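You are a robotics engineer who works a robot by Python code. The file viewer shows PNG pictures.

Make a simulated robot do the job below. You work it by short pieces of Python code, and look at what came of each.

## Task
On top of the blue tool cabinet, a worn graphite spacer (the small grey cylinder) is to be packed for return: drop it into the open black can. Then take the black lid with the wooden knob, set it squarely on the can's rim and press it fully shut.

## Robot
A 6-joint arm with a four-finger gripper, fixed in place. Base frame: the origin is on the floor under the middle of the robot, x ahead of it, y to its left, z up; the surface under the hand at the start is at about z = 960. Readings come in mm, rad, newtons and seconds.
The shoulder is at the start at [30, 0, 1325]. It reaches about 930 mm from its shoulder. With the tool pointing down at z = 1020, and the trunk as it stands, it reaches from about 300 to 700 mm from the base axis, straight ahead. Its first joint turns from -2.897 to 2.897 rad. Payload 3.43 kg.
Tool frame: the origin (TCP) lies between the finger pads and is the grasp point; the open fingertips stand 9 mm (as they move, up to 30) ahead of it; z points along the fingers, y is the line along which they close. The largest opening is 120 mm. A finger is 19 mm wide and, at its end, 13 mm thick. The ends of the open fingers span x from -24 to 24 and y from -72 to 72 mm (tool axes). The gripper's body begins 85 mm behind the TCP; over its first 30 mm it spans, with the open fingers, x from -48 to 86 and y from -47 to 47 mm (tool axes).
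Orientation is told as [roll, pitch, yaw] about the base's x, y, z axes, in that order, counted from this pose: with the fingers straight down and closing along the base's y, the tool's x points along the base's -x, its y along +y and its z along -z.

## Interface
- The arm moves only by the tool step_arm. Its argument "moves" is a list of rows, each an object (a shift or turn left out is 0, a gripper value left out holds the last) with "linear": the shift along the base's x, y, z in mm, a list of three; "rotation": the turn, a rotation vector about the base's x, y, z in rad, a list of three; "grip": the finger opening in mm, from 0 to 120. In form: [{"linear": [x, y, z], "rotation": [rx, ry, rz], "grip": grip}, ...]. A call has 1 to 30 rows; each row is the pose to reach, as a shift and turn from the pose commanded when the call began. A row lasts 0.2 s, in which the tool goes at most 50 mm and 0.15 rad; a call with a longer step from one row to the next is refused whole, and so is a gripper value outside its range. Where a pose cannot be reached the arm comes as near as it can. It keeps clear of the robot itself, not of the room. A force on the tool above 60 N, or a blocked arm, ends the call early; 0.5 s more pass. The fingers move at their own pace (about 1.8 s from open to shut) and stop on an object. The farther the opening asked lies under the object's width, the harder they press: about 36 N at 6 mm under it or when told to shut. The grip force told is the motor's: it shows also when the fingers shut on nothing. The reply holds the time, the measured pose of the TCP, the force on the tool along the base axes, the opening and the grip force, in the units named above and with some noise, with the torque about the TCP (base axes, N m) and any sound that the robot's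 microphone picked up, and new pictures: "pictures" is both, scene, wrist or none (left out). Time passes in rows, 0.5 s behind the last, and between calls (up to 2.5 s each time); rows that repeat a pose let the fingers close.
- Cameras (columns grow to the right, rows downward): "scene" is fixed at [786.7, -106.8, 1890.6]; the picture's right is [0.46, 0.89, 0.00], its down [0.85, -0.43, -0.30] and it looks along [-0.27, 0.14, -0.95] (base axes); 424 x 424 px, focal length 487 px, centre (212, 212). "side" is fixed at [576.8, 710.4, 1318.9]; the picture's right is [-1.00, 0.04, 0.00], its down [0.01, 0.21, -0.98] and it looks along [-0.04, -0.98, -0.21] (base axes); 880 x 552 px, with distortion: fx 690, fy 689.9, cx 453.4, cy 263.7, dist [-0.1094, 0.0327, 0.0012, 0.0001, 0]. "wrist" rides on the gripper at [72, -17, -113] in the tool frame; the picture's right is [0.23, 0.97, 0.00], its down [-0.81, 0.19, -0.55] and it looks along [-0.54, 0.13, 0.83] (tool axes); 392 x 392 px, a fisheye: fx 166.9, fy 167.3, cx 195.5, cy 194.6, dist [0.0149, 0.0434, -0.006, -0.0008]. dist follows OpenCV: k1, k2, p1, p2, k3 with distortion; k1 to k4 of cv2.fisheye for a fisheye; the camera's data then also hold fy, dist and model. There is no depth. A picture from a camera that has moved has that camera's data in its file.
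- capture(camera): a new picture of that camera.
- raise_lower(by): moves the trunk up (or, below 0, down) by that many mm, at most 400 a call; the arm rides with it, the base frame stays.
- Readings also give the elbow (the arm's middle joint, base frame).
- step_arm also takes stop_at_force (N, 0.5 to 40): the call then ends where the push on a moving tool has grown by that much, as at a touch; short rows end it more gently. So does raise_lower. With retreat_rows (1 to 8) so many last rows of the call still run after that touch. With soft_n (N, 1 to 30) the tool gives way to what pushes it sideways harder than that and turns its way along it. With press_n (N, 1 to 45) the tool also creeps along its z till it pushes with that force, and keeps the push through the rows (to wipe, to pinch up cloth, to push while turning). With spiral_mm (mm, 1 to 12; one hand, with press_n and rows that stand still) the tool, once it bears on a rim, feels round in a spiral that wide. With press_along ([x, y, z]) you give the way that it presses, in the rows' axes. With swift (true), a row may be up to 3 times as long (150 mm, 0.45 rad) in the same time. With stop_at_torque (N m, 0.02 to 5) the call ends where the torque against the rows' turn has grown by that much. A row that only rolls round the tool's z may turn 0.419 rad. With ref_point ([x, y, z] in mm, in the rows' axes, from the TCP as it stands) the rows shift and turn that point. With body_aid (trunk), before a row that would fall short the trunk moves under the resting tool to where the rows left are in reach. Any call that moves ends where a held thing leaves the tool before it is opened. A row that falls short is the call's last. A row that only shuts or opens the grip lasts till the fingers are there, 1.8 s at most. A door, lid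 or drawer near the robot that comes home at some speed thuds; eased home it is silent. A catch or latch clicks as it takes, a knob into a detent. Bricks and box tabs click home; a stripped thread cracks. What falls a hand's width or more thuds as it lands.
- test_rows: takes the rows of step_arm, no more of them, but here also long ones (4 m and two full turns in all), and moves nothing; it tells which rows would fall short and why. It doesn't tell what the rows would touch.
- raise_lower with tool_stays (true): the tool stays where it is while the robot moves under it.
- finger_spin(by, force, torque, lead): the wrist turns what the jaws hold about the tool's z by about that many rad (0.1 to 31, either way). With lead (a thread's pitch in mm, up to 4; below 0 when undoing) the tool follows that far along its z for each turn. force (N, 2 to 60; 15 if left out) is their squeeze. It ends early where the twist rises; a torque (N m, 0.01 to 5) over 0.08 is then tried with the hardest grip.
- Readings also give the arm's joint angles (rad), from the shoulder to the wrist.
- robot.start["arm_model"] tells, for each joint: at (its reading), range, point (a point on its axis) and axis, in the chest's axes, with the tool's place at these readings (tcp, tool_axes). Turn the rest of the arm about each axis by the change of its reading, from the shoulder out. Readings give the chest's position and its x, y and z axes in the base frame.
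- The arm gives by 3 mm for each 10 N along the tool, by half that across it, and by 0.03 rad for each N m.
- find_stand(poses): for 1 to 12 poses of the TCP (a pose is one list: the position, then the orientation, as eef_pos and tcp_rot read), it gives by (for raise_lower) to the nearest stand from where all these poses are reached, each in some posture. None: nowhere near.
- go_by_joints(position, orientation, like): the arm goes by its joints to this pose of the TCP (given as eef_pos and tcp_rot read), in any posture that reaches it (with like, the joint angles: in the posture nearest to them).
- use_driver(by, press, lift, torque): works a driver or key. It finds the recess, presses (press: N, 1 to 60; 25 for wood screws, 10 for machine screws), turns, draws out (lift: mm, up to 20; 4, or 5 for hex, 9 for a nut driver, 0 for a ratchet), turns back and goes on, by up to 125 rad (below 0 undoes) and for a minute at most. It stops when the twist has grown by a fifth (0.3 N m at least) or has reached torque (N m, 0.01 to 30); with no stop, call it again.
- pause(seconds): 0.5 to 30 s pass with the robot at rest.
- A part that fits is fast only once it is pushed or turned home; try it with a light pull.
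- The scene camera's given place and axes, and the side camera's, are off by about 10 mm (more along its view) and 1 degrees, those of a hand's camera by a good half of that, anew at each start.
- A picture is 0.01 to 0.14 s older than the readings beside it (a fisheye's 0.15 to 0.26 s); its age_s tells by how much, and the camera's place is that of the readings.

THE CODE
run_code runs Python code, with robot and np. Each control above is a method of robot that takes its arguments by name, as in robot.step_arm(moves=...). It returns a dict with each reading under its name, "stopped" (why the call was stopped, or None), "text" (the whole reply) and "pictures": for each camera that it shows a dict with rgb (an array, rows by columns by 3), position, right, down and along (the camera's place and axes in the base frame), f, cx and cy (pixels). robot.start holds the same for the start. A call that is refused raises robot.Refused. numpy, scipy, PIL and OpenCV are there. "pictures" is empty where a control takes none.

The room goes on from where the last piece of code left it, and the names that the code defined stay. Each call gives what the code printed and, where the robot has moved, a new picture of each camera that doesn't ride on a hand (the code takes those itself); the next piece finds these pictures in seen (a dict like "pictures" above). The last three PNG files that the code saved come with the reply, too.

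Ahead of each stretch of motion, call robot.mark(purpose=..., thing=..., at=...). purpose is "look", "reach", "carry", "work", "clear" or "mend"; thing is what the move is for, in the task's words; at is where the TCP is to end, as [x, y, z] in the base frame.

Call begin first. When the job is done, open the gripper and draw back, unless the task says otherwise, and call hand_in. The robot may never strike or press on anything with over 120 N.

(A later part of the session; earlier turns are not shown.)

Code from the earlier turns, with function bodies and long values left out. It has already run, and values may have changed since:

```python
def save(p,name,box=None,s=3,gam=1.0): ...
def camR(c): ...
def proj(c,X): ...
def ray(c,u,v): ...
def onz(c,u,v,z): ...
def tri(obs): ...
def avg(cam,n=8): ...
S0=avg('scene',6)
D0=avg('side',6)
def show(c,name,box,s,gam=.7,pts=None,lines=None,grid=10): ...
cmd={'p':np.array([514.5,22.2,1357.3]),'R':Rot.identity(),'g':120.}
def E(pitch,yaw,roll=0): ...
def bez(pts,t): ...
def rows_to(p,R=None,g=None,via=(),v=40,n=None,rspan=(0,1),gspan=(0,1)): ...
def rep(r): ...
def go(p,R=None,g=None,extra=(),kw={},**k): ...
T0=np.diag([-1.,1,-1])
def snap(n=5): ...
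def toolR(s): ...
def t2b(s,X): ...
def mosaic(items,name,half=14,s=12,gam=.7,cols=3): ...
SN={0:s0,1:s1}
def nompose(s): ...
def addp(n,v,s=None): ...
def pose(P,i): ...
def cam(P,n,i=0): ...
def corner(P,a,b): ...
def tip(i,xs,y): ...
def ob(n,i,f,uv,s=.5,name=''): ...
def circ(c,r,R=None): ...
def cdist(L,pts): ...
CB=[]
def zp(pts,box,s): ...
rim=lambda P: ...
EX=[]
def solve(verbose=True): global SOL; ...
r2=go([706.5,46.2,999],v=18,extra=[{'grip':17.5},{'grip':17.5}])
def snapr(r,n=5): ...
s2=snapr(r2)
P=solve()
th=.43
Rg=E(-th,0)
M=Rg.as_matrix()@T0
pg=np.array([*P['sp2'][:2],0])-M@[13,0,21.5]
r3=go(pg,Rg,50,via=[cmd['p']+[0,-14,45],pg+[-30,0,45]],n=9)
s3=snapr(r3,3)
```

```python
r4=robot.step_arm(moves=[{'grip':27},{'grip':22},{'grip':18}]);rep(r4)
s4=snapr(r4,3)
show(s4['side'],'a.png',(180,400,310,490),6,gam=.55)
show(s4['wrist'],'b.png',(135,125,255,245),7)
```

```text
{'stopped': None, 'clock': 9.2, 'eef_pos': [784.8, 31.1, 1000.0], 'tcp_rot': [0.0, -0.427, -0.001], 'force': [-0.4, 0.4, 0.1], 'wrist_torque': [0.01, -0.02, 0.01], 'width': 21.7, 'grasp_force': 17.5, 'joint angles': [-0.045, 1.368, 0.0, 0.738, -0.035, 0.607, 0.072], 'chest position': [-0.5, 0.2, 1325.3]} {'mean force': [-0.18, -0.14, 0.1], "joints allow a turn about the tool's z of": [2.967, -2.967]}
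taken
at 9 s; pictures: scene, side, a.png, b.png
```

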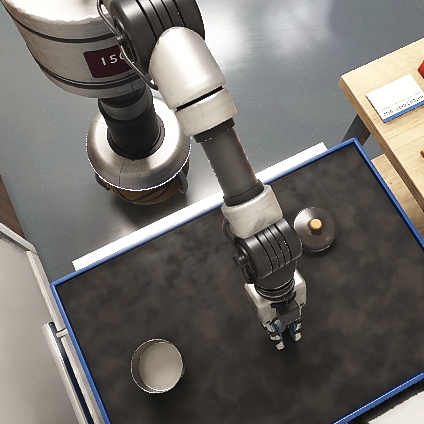

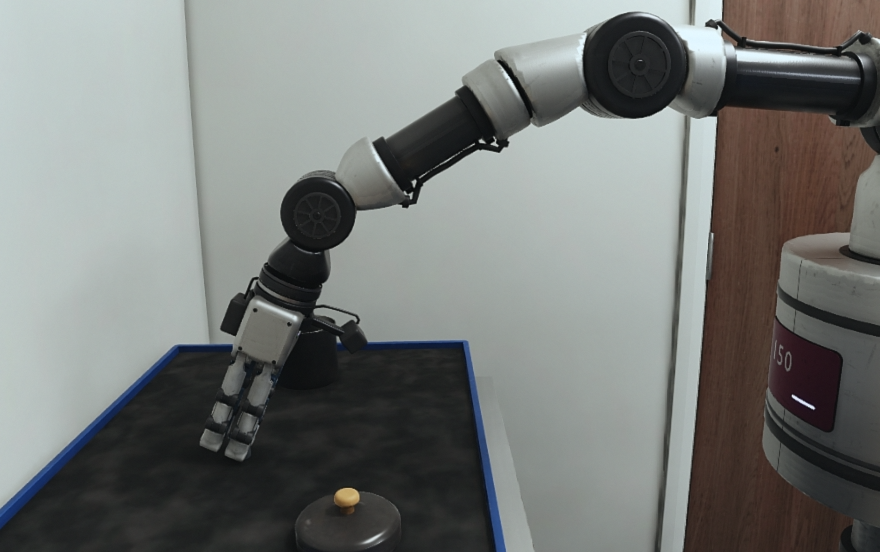

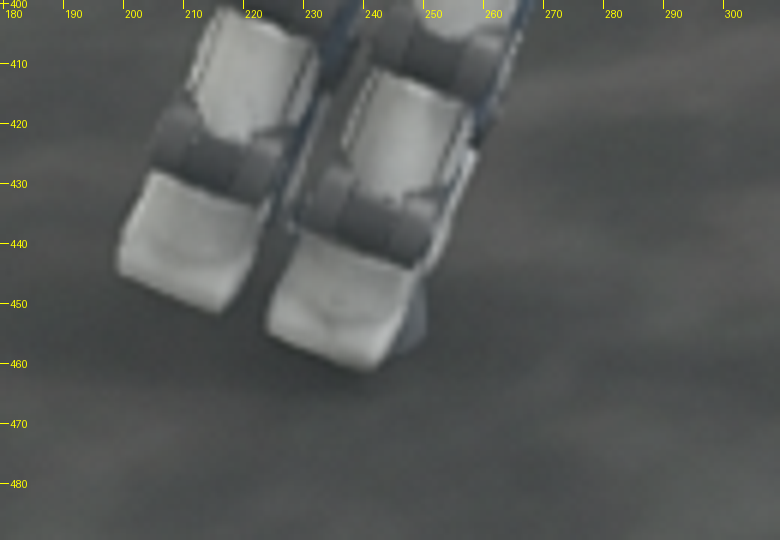

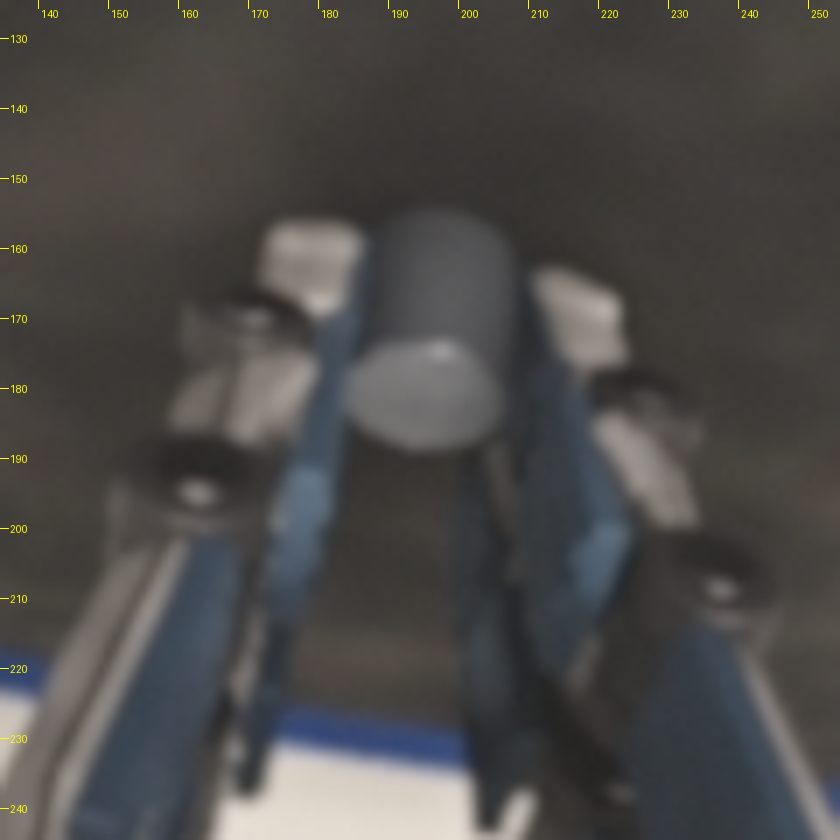

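```python
Rc=E(-.41,-.26);M=Rc.as_matrix()@T0
u=np.array([np.cos(-.26),np.sin(-.26),0])
pc=P['can'][:3]+8*u+[0,0,0]-M@[0,0,30]
via=[cmd['p']+[-10,0,130],pc+[0,0,110]]
for t in np.linspace(.5,1,11):
    q=bez([cmd['p'],*via,pc],t);print((q-pc).round(0),end=' ')
robot.mark(purpose='carry',thing='graphite spacer to the open black can',at=pc.tolist())
r5=go(pc,Rc,via=via,v=38)
s5=snapr(r5)
show(s5['side'],'a.png',(255,280,355,400),8,gam=.55)
show(s5['wrist'],'b.png',(125,95,275,245),7)
show(s5['scene'],'c.png',(120,325,200,405),11)
```

```text
[ 17. 111.  57.] [14. 95. 61.] [12. 78. 62.] [ 9. 63. 61.] [ 7. 48. 59.] [ 5. 35. 54.] [ 3. 23. 48.] [ 2. 14. 39.] [ 1.  6. 28.] [ 0.  2. 15.] [0. 0. 0.] {'stopped': None, 'clock': 12.2, 'eef_pos': [744.3, -193.6, 1063.3], 'tcp_rot': [-0.002, -0.415, -0.257], 'force': [-0.2, 0.4, 0.0], 'wrist_torque': [-0.01, 0.0, 0.0], 'width': 21.7, 'grasp_force': 18.0, 'joint angles': [0.264, 1.178, 0.0, 0.929, -0.002, 0.623, -0.003], 'chest position': [-0.4, 0.1, 1325.3]} {"joints allow a turn about the tool's z of": [2.967, -2.967]}
taken
at 12 s; pictures: scene, side, a.png, b.png, c.png
```

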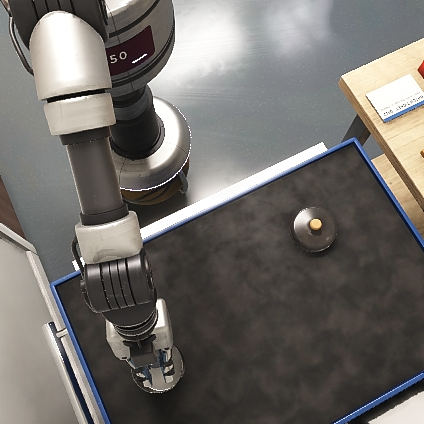

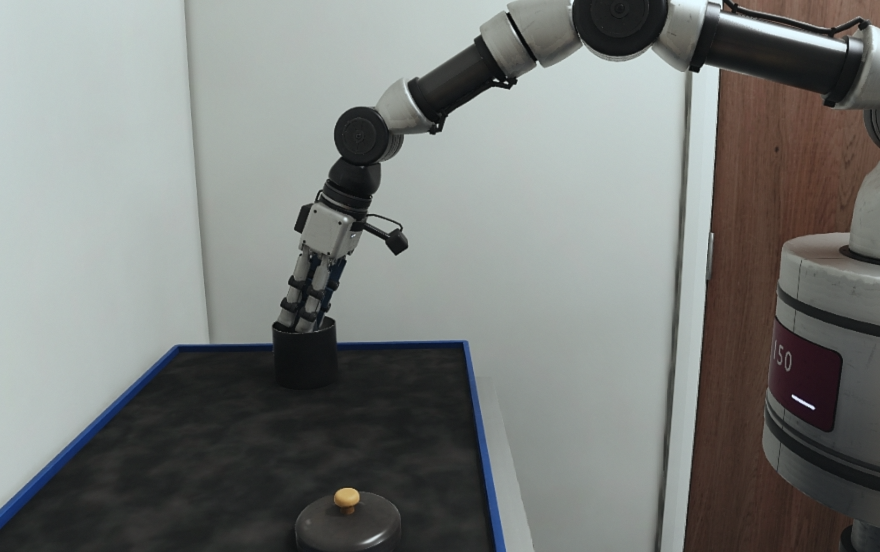

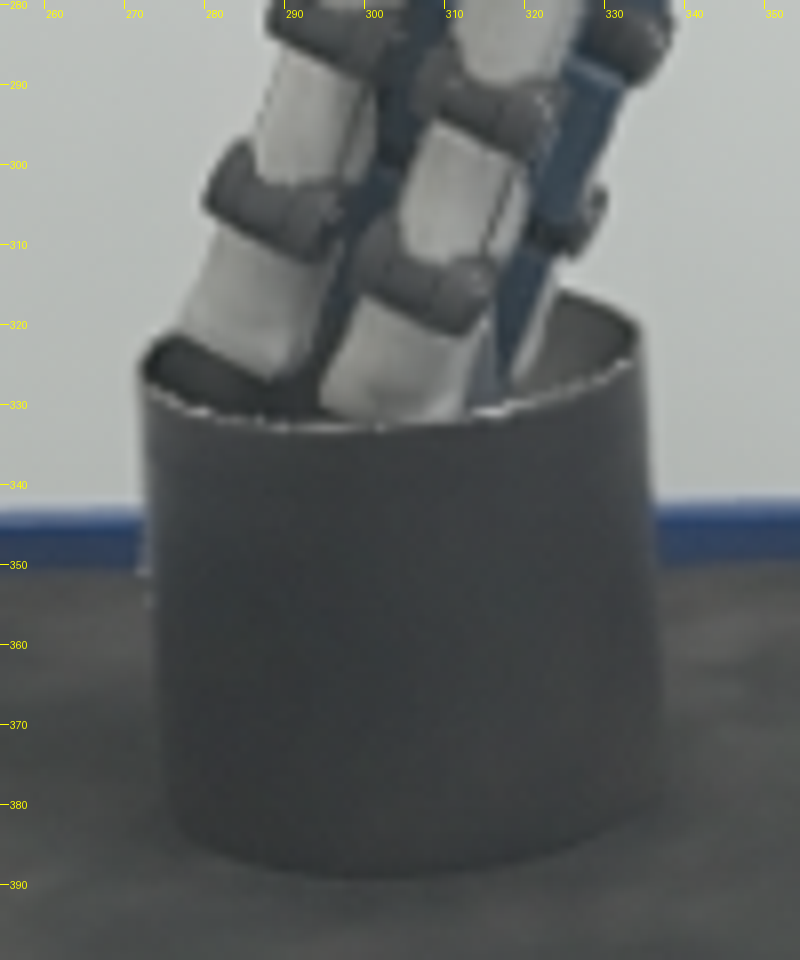

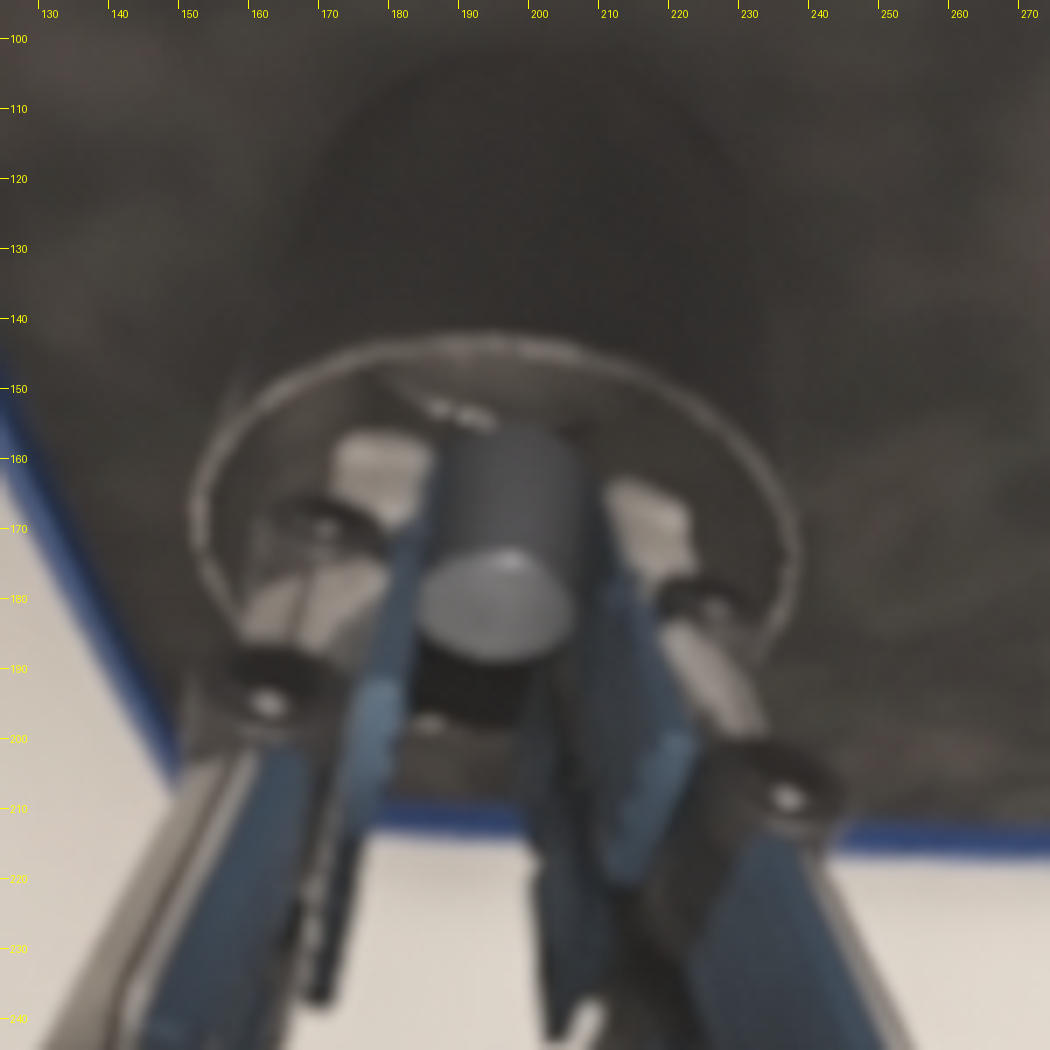

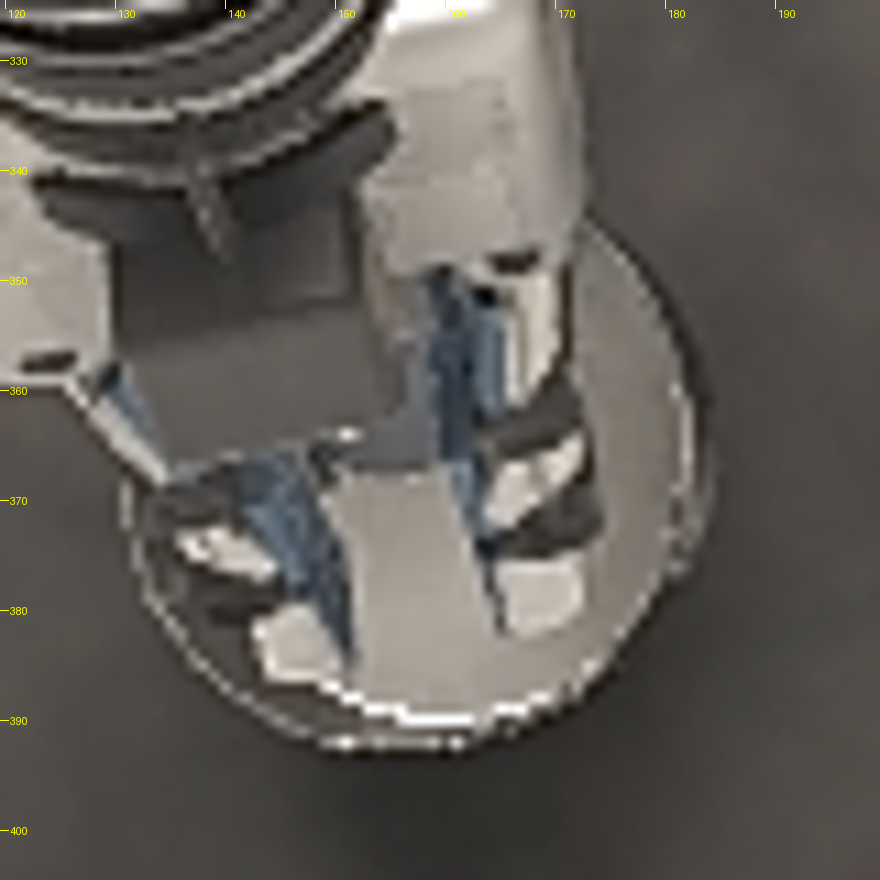

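```python
for i,s in((3,s3),(5,s5)):
    SN[i]=s;addp('t%d'%i,np.zeros(6),[.6]*3+[.002]*3)
addp('L5',[30],1);addp('L3',[30],1)
ob('wrist',3,lambda P:P['sp2'],zp([(495,453)],(135,125),8)[0],.3,'sp2')
CB.append(('wrist',3,lambda P:circ([*P['sp2'][:2],P['zt'][0]],P['rs'][0]),zp([(510,240),(570,258),(450,258),(598,300)],(135,125),8),.6,'spbot'))
CB.append(('wrist',5,rim,zp([(225,600),(198,520),(225,440),(280,390),(360,355),(480,341),(560,350),(640,378),(720,425),(780,500),(794,560),(775,630),(430,724)],(125,95),7),.4,'rim'))
for n,i,xs,y,uv in[('scene',5,-2,10.85,zp([(500,635)],(120,325),11)[0]),('scene',5,-2,-10.85,zp([(358,675)],(120,325),11)[0]),
 ('side',5,-2,18,zp([(168,328)],(255,280),8)[0]),('side',5,-1,18,zp([(280,385)],(255,280),8)[0]),('side',5,1,18,zp([(318,403)],(255,280),8)[0]),
 ('side',3,-2,33,zp([(115,410)],(180,400),8)[0]),('side',3,-1,33,zp([(268,474)],(180,400),8)[0]),('side',3,1,33,zp([(320,495)],(180,400),8)[0]),('side',3,2,33,zp([(473,556)],(180,400),8)[0])]: ob(n,i,tip(i,xs,y),uv,1.2,'tip%d,%d'%(xs,y))
P=solve()
# lid outline test
def lidlines(c,ctr,prof,R=None):
    return [proj(c,circ(np.array(ctr)+((R if R is not None else np.eye(3))@[0,0,z]),r,R)) for r,z in prof]
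prof=[(44,0),(44,17),(6,25),(11,38)]
ctr=[*P['kn'][:2],P['zt'][0]]
show(D0,'a.png',(280,470,415,552),8,gam=.55,lines=lidlines(cam(P,'side'),ctr,prof))
show(s2['wrist'],'b.png',(280,110,380,210),10,gam=.55,lines=lidlines(cam(P,'wrist',2),ctr,prof))
show(S0,'c.png',(280,195,345,260),14,gam=.6,lines=lidlines(cam(P,'scene'),ctr,prof))
for th in(.22,.24,.26,.28,.3,.32,.34):
  for xo in(0,13):
    R=E(-th,-.262);M=R.as_matrix()@T0
    rows=[]
    for z in(1100,1075,1045):
        q=np.array([*P['can'][:2],z])-M@[xo,0,22];rows.append({'linear':(q-cmd['p']).tolist(),'rotation':(R*cmd['R'].inv()).as_rotvec().tolist()})
    print(th,xo,robot.test_rows(moves=rows)['text'][:110])
```

```text
wrist 0 sp [0.41 0.19]
wrist 1 tip1,25 [ 0.06 -1.55]
scene 0 rim mean 0.04 rms 0.25
side 0 rim mean -0.26 rms 0.32
wrist 1 rim mean -0.25 rms 0.43
side 0 canbot mean 0.00 rms 0.28
side 0 spbot mean 0.15 rms 0.19
side 0 sptop mean 0.15 rms 0.26
wrist 1 spbot mean -0.31 rms 0.55
wrist 3 spbot mean -0.09 rms 0.23
wrist 5 rim mean 0.06 rms 0.13
scene [1.665, 0.179, -6.523, -0.006, -0.002, 0.006] +- [2.98, 2.71, 2.02]
side [-2.081, -4.991, 1.008, 0.008, -0.007, 0.004] +- [1.85, 1.76, 1.85]
wrist [10.474, -0.782, -8.255, -0.007, -0.004, 0.004] +- [0.49, 0.54, 0.95]
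t0 [0.042, 0.294, 0.0, 0.002, -0.0, 0.001] +- [0.53, 0.58, 0.56]
t1 [-0.641, 0.187, 0.416, 0.0, -0.0, -0.002] +- [0.44, 0.45, 0.46]
sp [712.792, 46.935, 983.444] +- [0.51, 0.56, 0.79]
kn [648.755, 178.028, 997.936] +- [0.61, 0.79, 0.85]
cab [522.038, -315.816, 966.507, 0.001, 449.386, 667.692] +- [1.16, 1.57, 1.21]
can [747.025, -193.389, 1037.419, 42.17] +- [0.71, 0.65, 0.8]
zt [959.465] +- [0.85]
rs [11.092] +- [0.3]
L0 [8.222] +- [0.94]
L1 [29.663] +- [1.0]
xo [23.911] +- [0.26]
t2 [0.037, -0.389, -0.553, -0.0, -0.0, 0.0] +- [0.45, 0.55, 0.53]
L2 [29.815] +- [0.96]
sp2 [781.95, 31.049, 983.461] +- [0.58, 0.59, 0.79]
t3 [0.045, -0.628, 0.123, -0.0, 0.0, 0.0] +- [0.48, 0.52, 0.48]
t5 [0.478, 0.503, -0.002, -0.0, 0.0, 0.0] +- [0.56, 0.55, 0.48]
L5 [30.238] +- [0.84]
L3 [30.144] +- [0.81]
0.22 0 every row is in reach
0.22 13 would fall short: row 1, 2, 3 (row 1: the arm is stretched; short by 14.0 mm and 0.052 rad; no clear posture r
0.24 0 every row is in reach
0.24 13 would fall short: row 1, 2, 3 (row 1: the arm is stretched; short by 9.0 mm and 0.017 rad; no clear posture re
0.26 0 every row is in reach
0.26 13 would fall short: row 1, 2 (row 1: the arm is stretched; short by 4.0 mm and 0.017 rad; no clear posture reach
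0.28 0 every row is in reach
0.28 13 every row is in reach
0.3 0 every row is in reach
0.3 13 every row is in reach
0.32 0 every row is in reach
0.32 13 every row is in reach
0.34 0 every row is in reach
0.34 13 every row is in reach
at 12 s; pictures: scene, side, a.png, b.png, c.png
```

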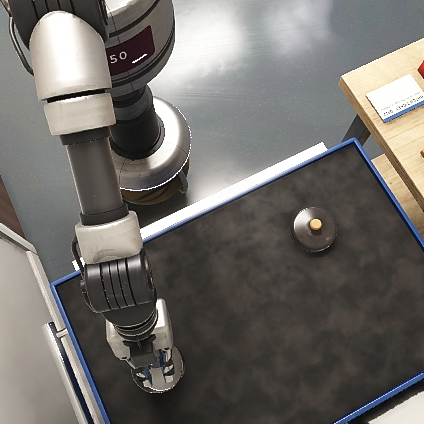

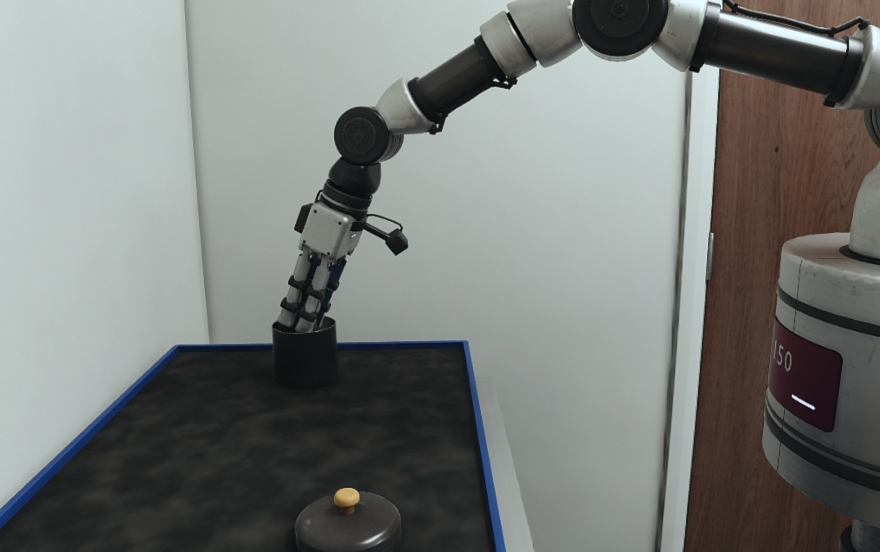

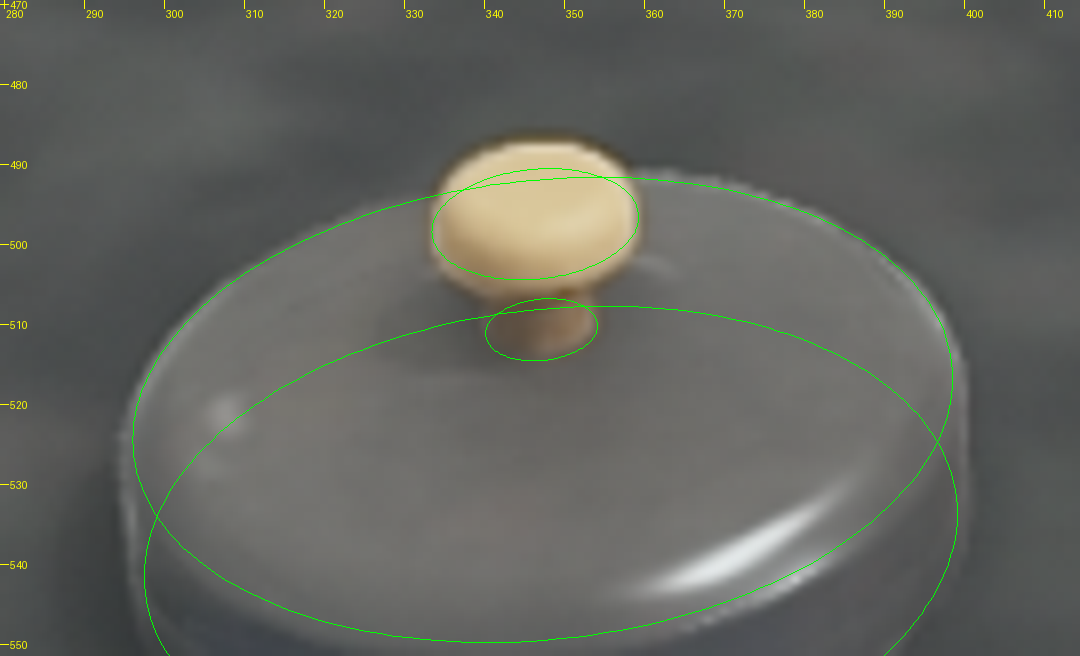

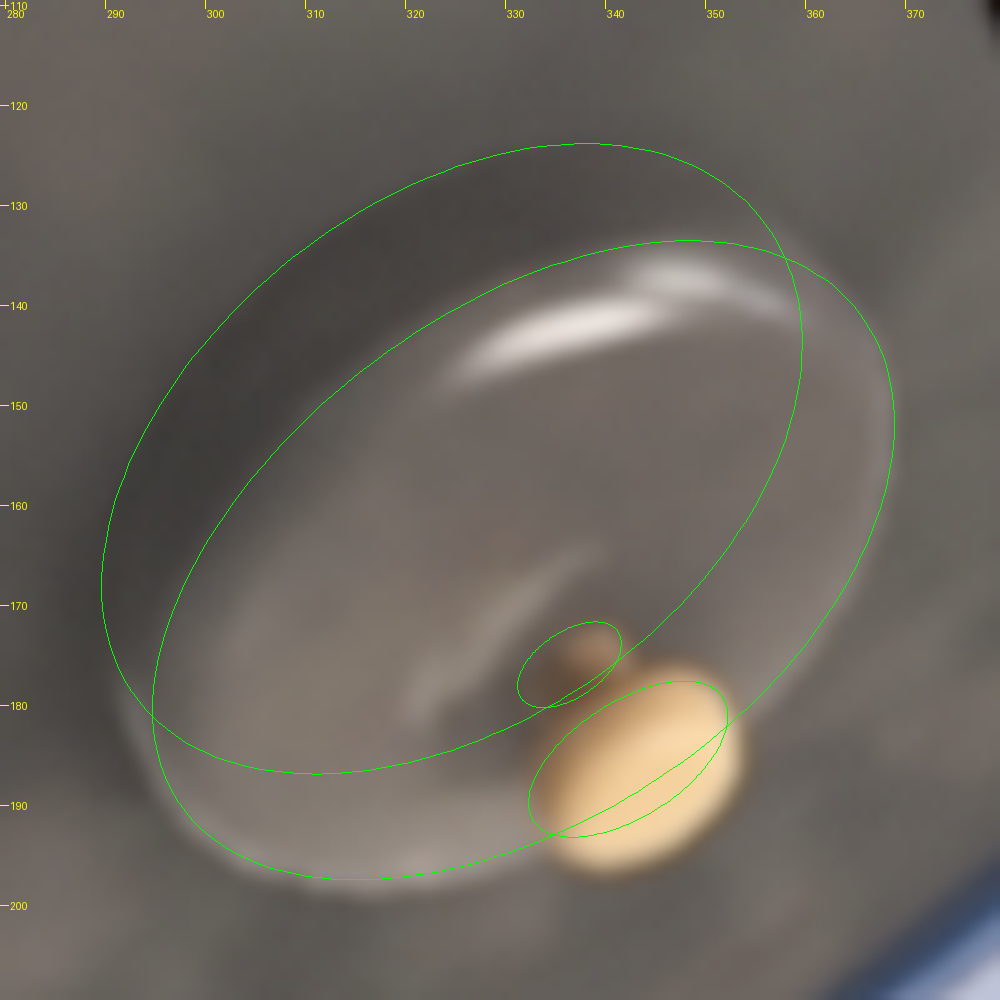

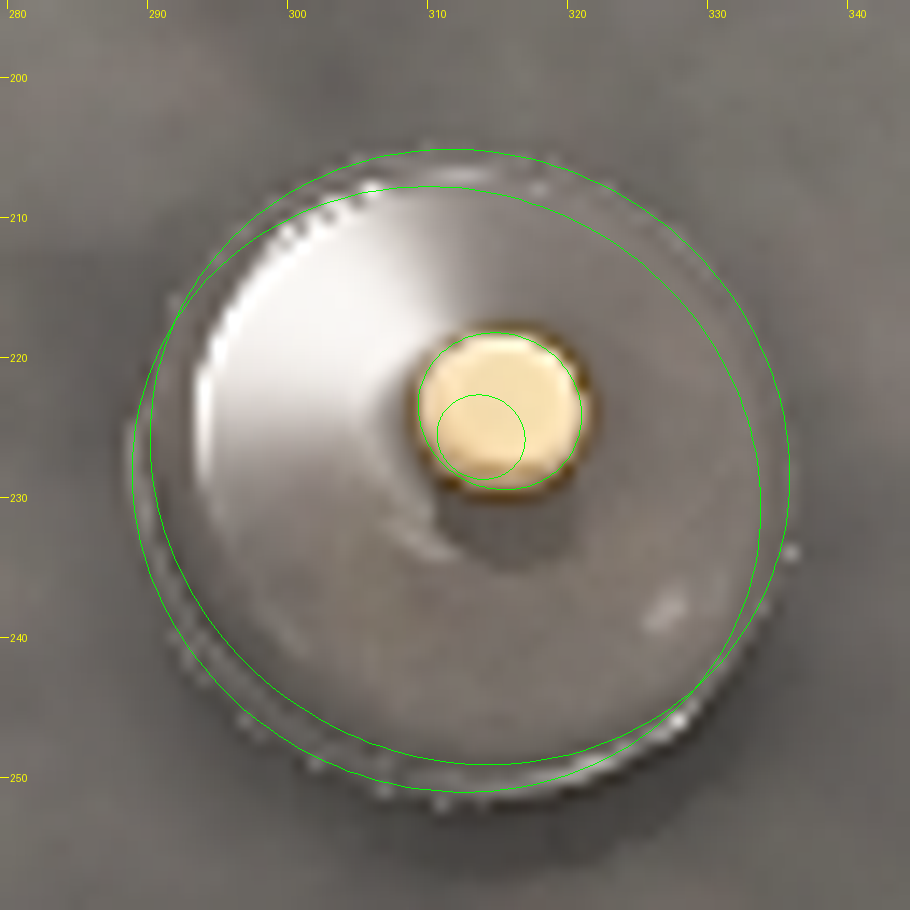

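```python
robot.mark(purpose='clear',thing='graphite spacer (drop it into the can)',at=cmd['p'].tolist())
r=robot.step_arm(moves=[{'grip':32}]);rep(r)
TH=.33;KT=np.array([12.5,0,22.5])
Rl=E(-TH,.28);M=Rl.as_matrix()@T0
pl=P['kn']-M@KT
robot.mark(purpose='reach',thing='black lid with the wooden knob',at=pl.tolist())
r6=go(pl,Rl,48,via=[cmd['p']+[-8,0,110],pl+[0,0,170]],v=44,gspan=(.3,1),rspan=(.1,.9))
s6=snapr(r6)
show(s6['side'],'a.png',(280,440,415,552),7,gam=.55)
show(s6['wrist'],'b.png',(125,95,275,245),7,gam=.55)
show(s6['scene'],'c.png',(120,325,200,405),10,lines=[proj(cam(P,'scene'),rim(P))])
```

```text
{'stopped': None, 'clock': 13.0, 'eef_pos': [744.1, -193.4, 1063.6], 'tcp_rot': [0.0, -0.409, -0.258], 'force': [1.0, 0.0, 0.1], 'wrist_torque': [0.0, 0.01, 0.01], 'width': 31.9, 'grasp_force': 0.1, 'joint angles': [0.264, 1.178, 0.0, 0.929, 0.0, 0.623, -0.003], 'chest position': [-0.5, 0.2, 1325.3]} {'mean force': [0.25, 0.4, -0.26], "joints allow a turn about the tool's z of": [2.967, -2.967]}
{'stopped': None, 'clock': 17.1, 'eef_pos': [653.5, 179.6, 1021.6], 'tcp_rot': [-0.002, -0.332, 0.28], 'force': [0.9, -0.9, 0.5], 'wrist_torque': [-0.02, -0.02, -0.01], 'width': 47.8, 'grasp_force': 0.1, 'joint angles': [-0.281, 1.033, 0.0, 1.374, -0.005, 0.403, 0.005], 'chest position': [-0.5, 0.2, 1325.3]} {"joints allow a turn about the tool's z of": [2.967, -2.967]}
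taken
at 17 s; pictures: scene, side, a.png, b.png, c.png
```

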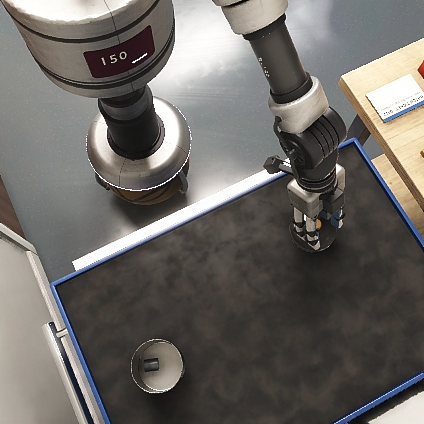

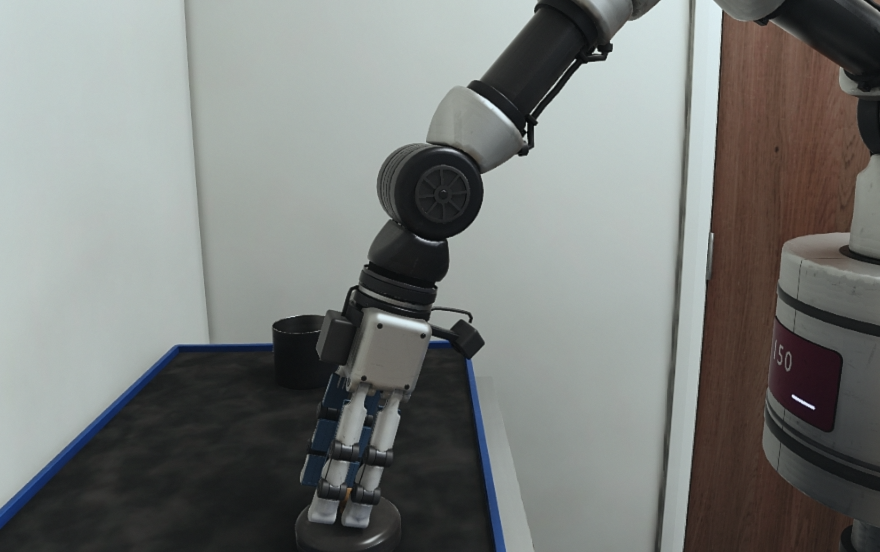

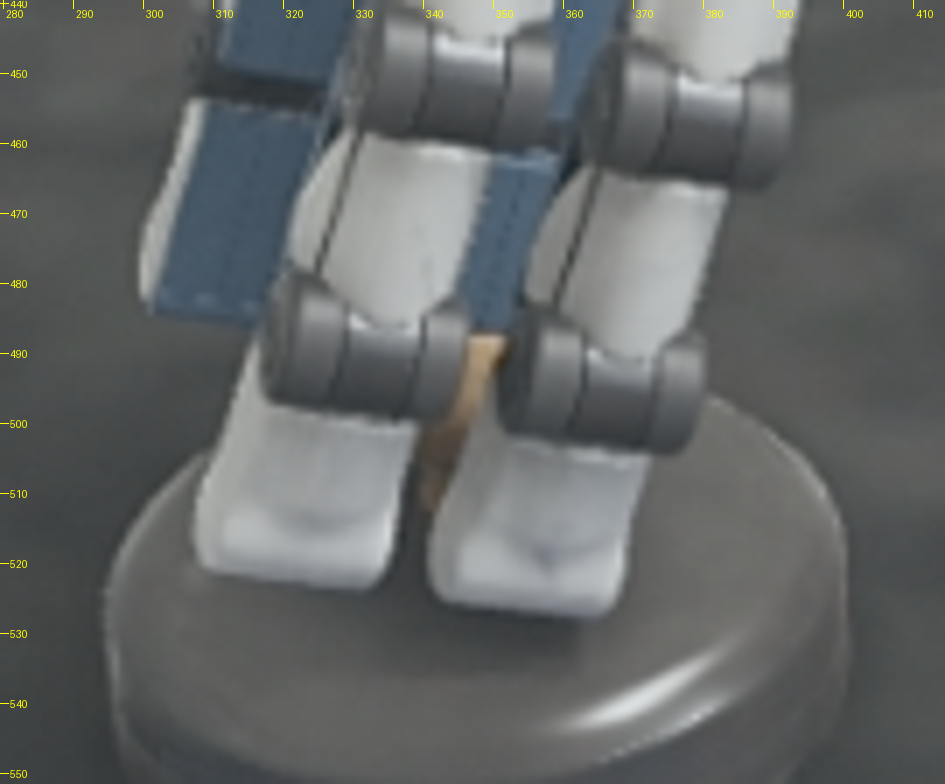

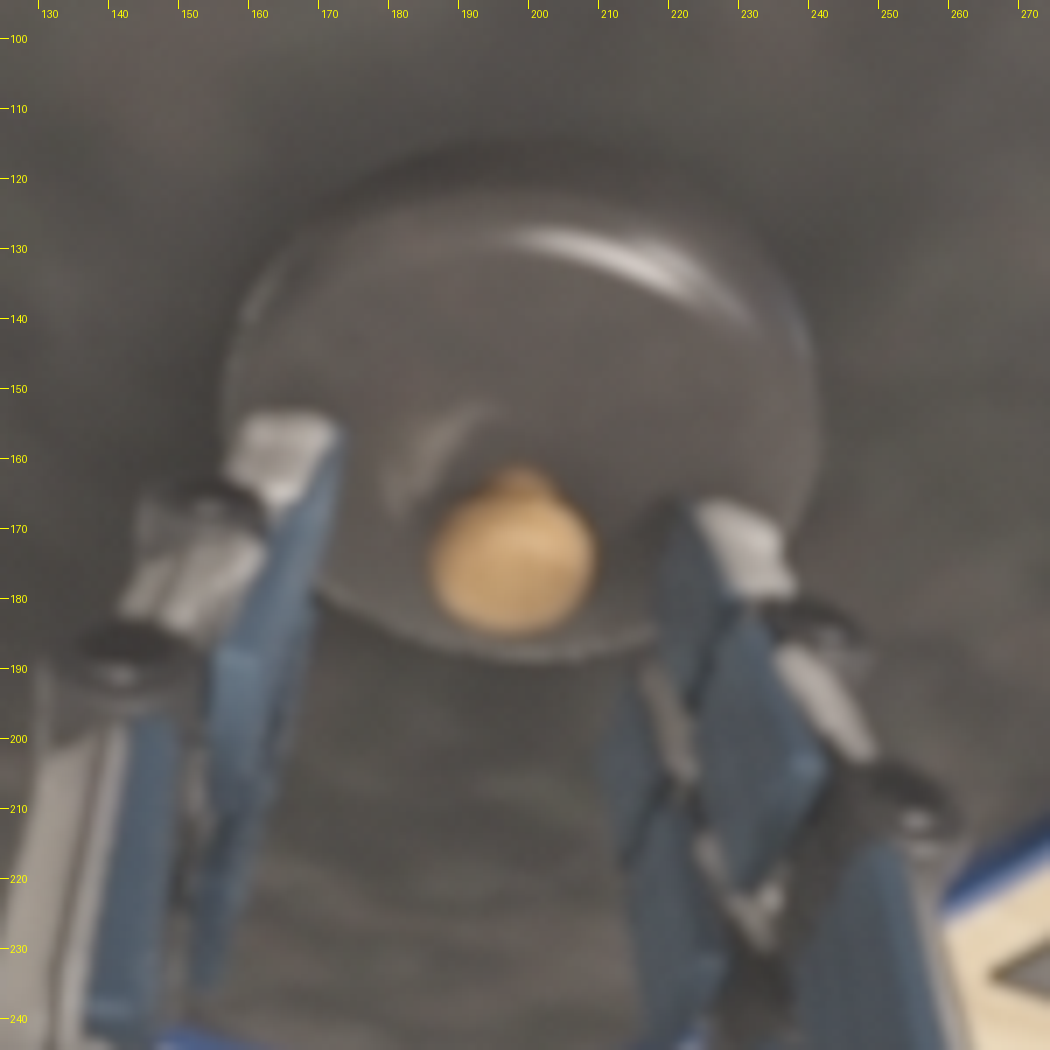

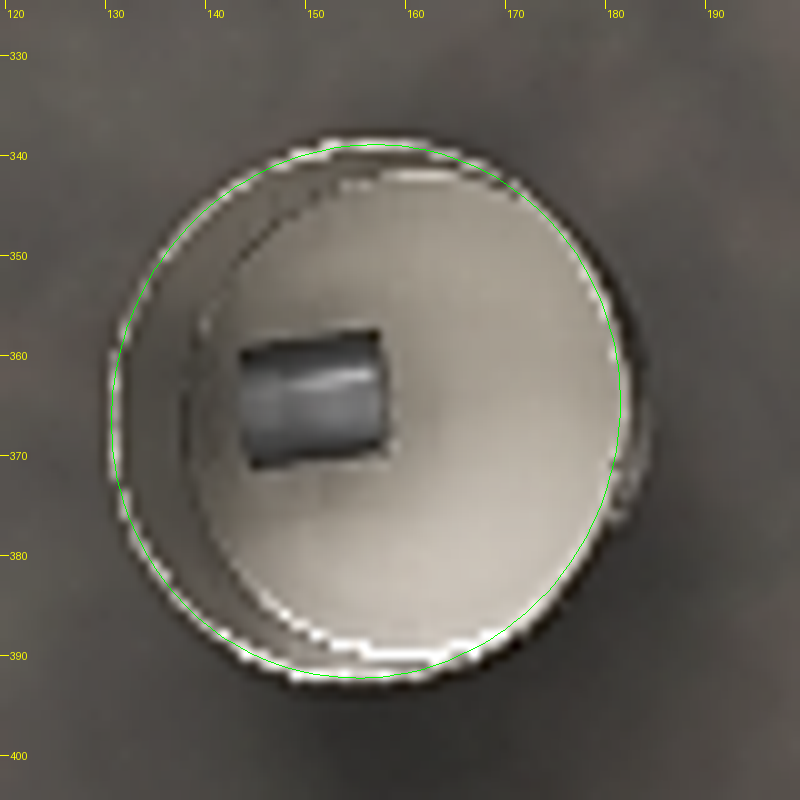

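```python
r7=robot.step_arm(moves=[{'grip':26},{'grip':14}]);rep(r7)
s7=snapr(r7)
SN[6]=s6;addp('t6',np.zeros(6),[.6]*3+[.002]*3)
ob('wrist',6,lambda P:P['kn'],zp([(513,563)],(125,95),7)[0],.3,'kn')
P=solve(False);p,R=pose(P,6);print(P['kn'],R.T@(P['kn']-p),p-cmd['p'])
prof=[(45.5,0),(45.5,15),(6,25.5),(11,38.5)]
ctr=[*P['kn'][:2],P['zt'][0]]
show(s7['side'],'a.png',(280,440,415,552),7,gam=.55,lines=lidlines(cam(P,'side'),ctr,prof))
show(s7['wrist'],'b.png',(125,95,275,245),7,gam=.55,lines=lidlines(cam(P,'wrist',6),ctr,prof))
```

```text
{'stopped': None, 'clock': 18.8, 'eef_pos': [653.9, 179.7, 1021.6], 'tcp_rot': [-0.002, -0.332, 0.28], 'force': [-0.7, -0.8, -0.2], 'wrist_torque': [-0.03, -0.03, 0.01], 'width': 20.5, 'grasp_force': 27.6, 'joint angles': [-0.281, 1.035, 0.0, 1.372, -0.003, 0.405, 0.005], 'chest position': [-0.5, 0.2, 1325.3]} {'mean force': [0.02, 0.13, 0.49], "joints allow a turn about the tool's z of": [2.967, -2.967]}
taken
[648.59 178.75 997.97] [12.25  1.46 21.02] [ 0.42 -0.6  -1.44]
at 19 s; pictures: scene, side, a.png, b.png
```

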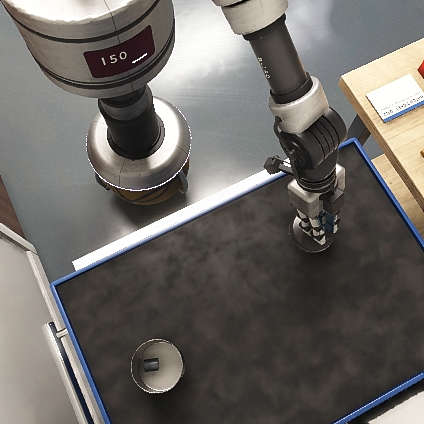

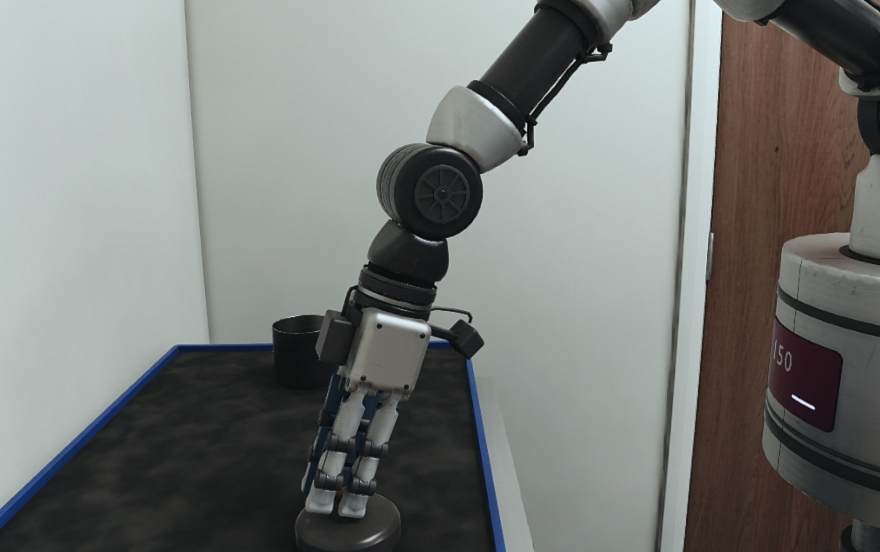

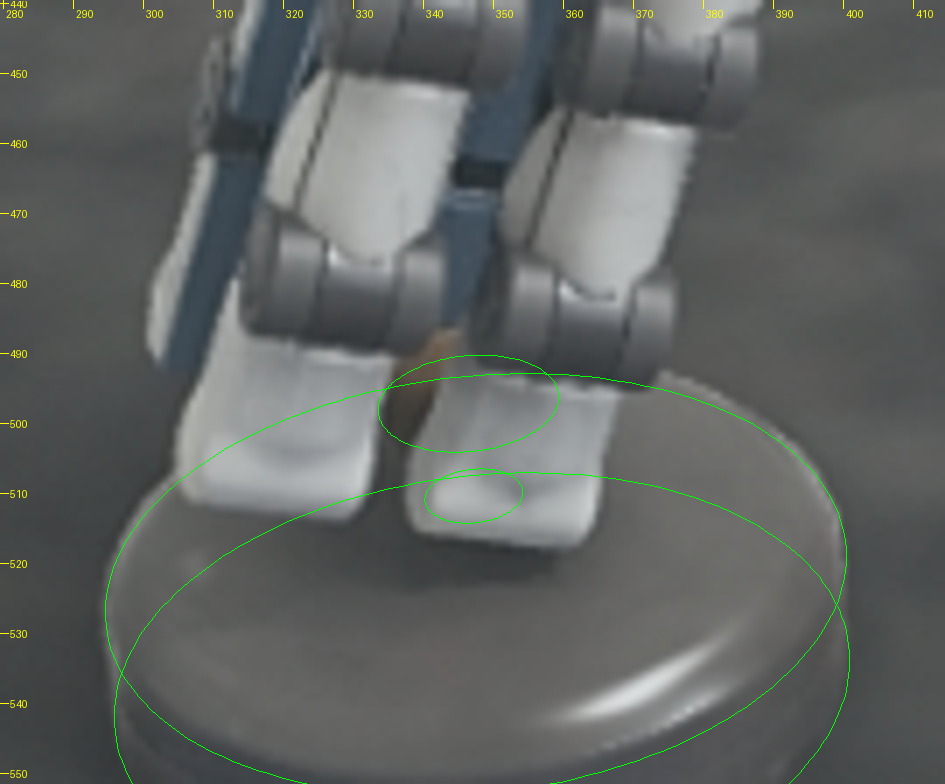

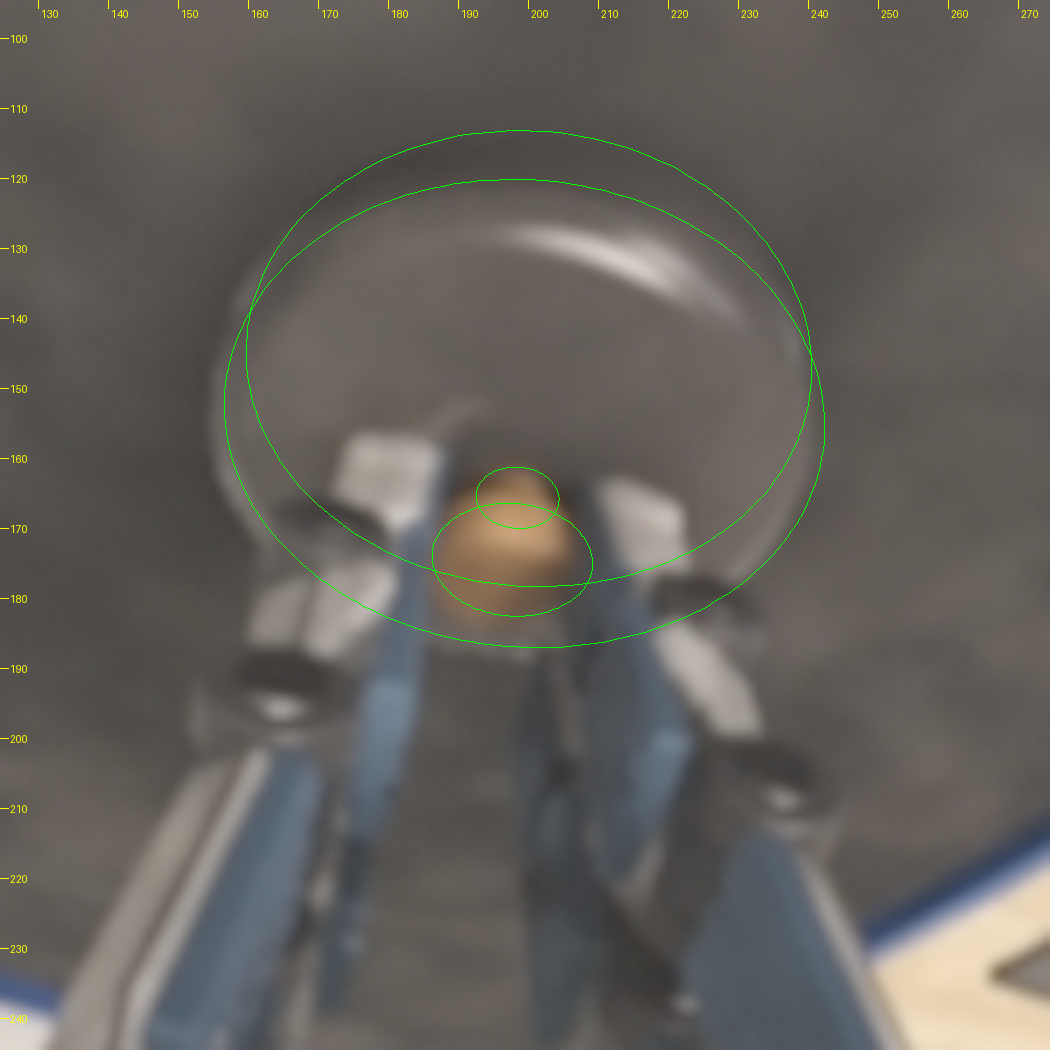

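```python
KT=np.array([12.3,0,21.1])
Rp=E(-TH,-.263);M=Rp.as_matrix()@T0
ph=P['can'][:3]+[0,0,38.5+7]-M@KT
via=[cmd['p']+[0,0,120],ph+[-10,40,70]]
for t in np.linspace(.5,1,11):
    q=bez([cmd['p'],*via,ph],t);print((q-ph).round(0),end=' ')
robot.mark(purpose='carry',thing="black lid to the can's rim",at=(ph-[0,0,7]).tolist())
r8=go(ph,Rp,0,via=via,v=38)
s8=snapr(r8,8)
SN[8]=s8;addp('t8',np.zeros(6),[.6]*3+[.002]*3);P['t8']=np.zeros(6)
p,R=pose(P,8);ctr=p+R@KT-[0,0,38.5];print(ctr,P['can'],p-cmd['p'])
canprof=[(42.6,0),(42.6,-78)]
for n,f,box,sc in(('side','a.png',(255,280,355,400),9),('wrist','b.png',(135,85,265,215),8),('scene','c.png',(120,325,200,405),12)):
    c=cam(P,n,8);show(s8[n],f,box,sc,gam=.5,pts=np.vstack([l[::5] for l in lidlines(c,ctr,prof[:2])+lidlines(c,P['can'][:3],canprof[1:])]))
```

```text
[-53. 202.  29.] [-46. 175.  33.] [-39. 149.  35.] [-32. 123.  36.] [-26.  98.  35.] [-20.  75.  33.] [-14.  54.  30.] [-9. 36. 25.] [-5. 20. 18.] [-2.  8. 10.] [0. 0. 0.] {'stopped': None, 'clock': 22.9, 'eef_pos': [753.1, -194.5, 1106.1], 'tcp_rot': [0.002, -0.332, -0.262], 'force': [-0.2, -0.4, -0.2], 'wrist_torque': [0.01, 0.03, -0.01], 'width': 20.5, 'grasp_force': 27.2, 'joint angles': [0.264, 1.234, 0.0, 0.651, 0.003, 0.925, -0.005], 'chest position': [-0.6, 0.2, 1325.3]} {"joints allow a turn about the tool's z of": [2.967, -2.967]}
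taken
[ 747.96 -194.25 1043.72] [ 746.98 -193.46 1037.48   42.23] [ 0.91 -0.81 -0.75]
at 23 s; pictures: scene, side, a.png, b.png, c.png
```

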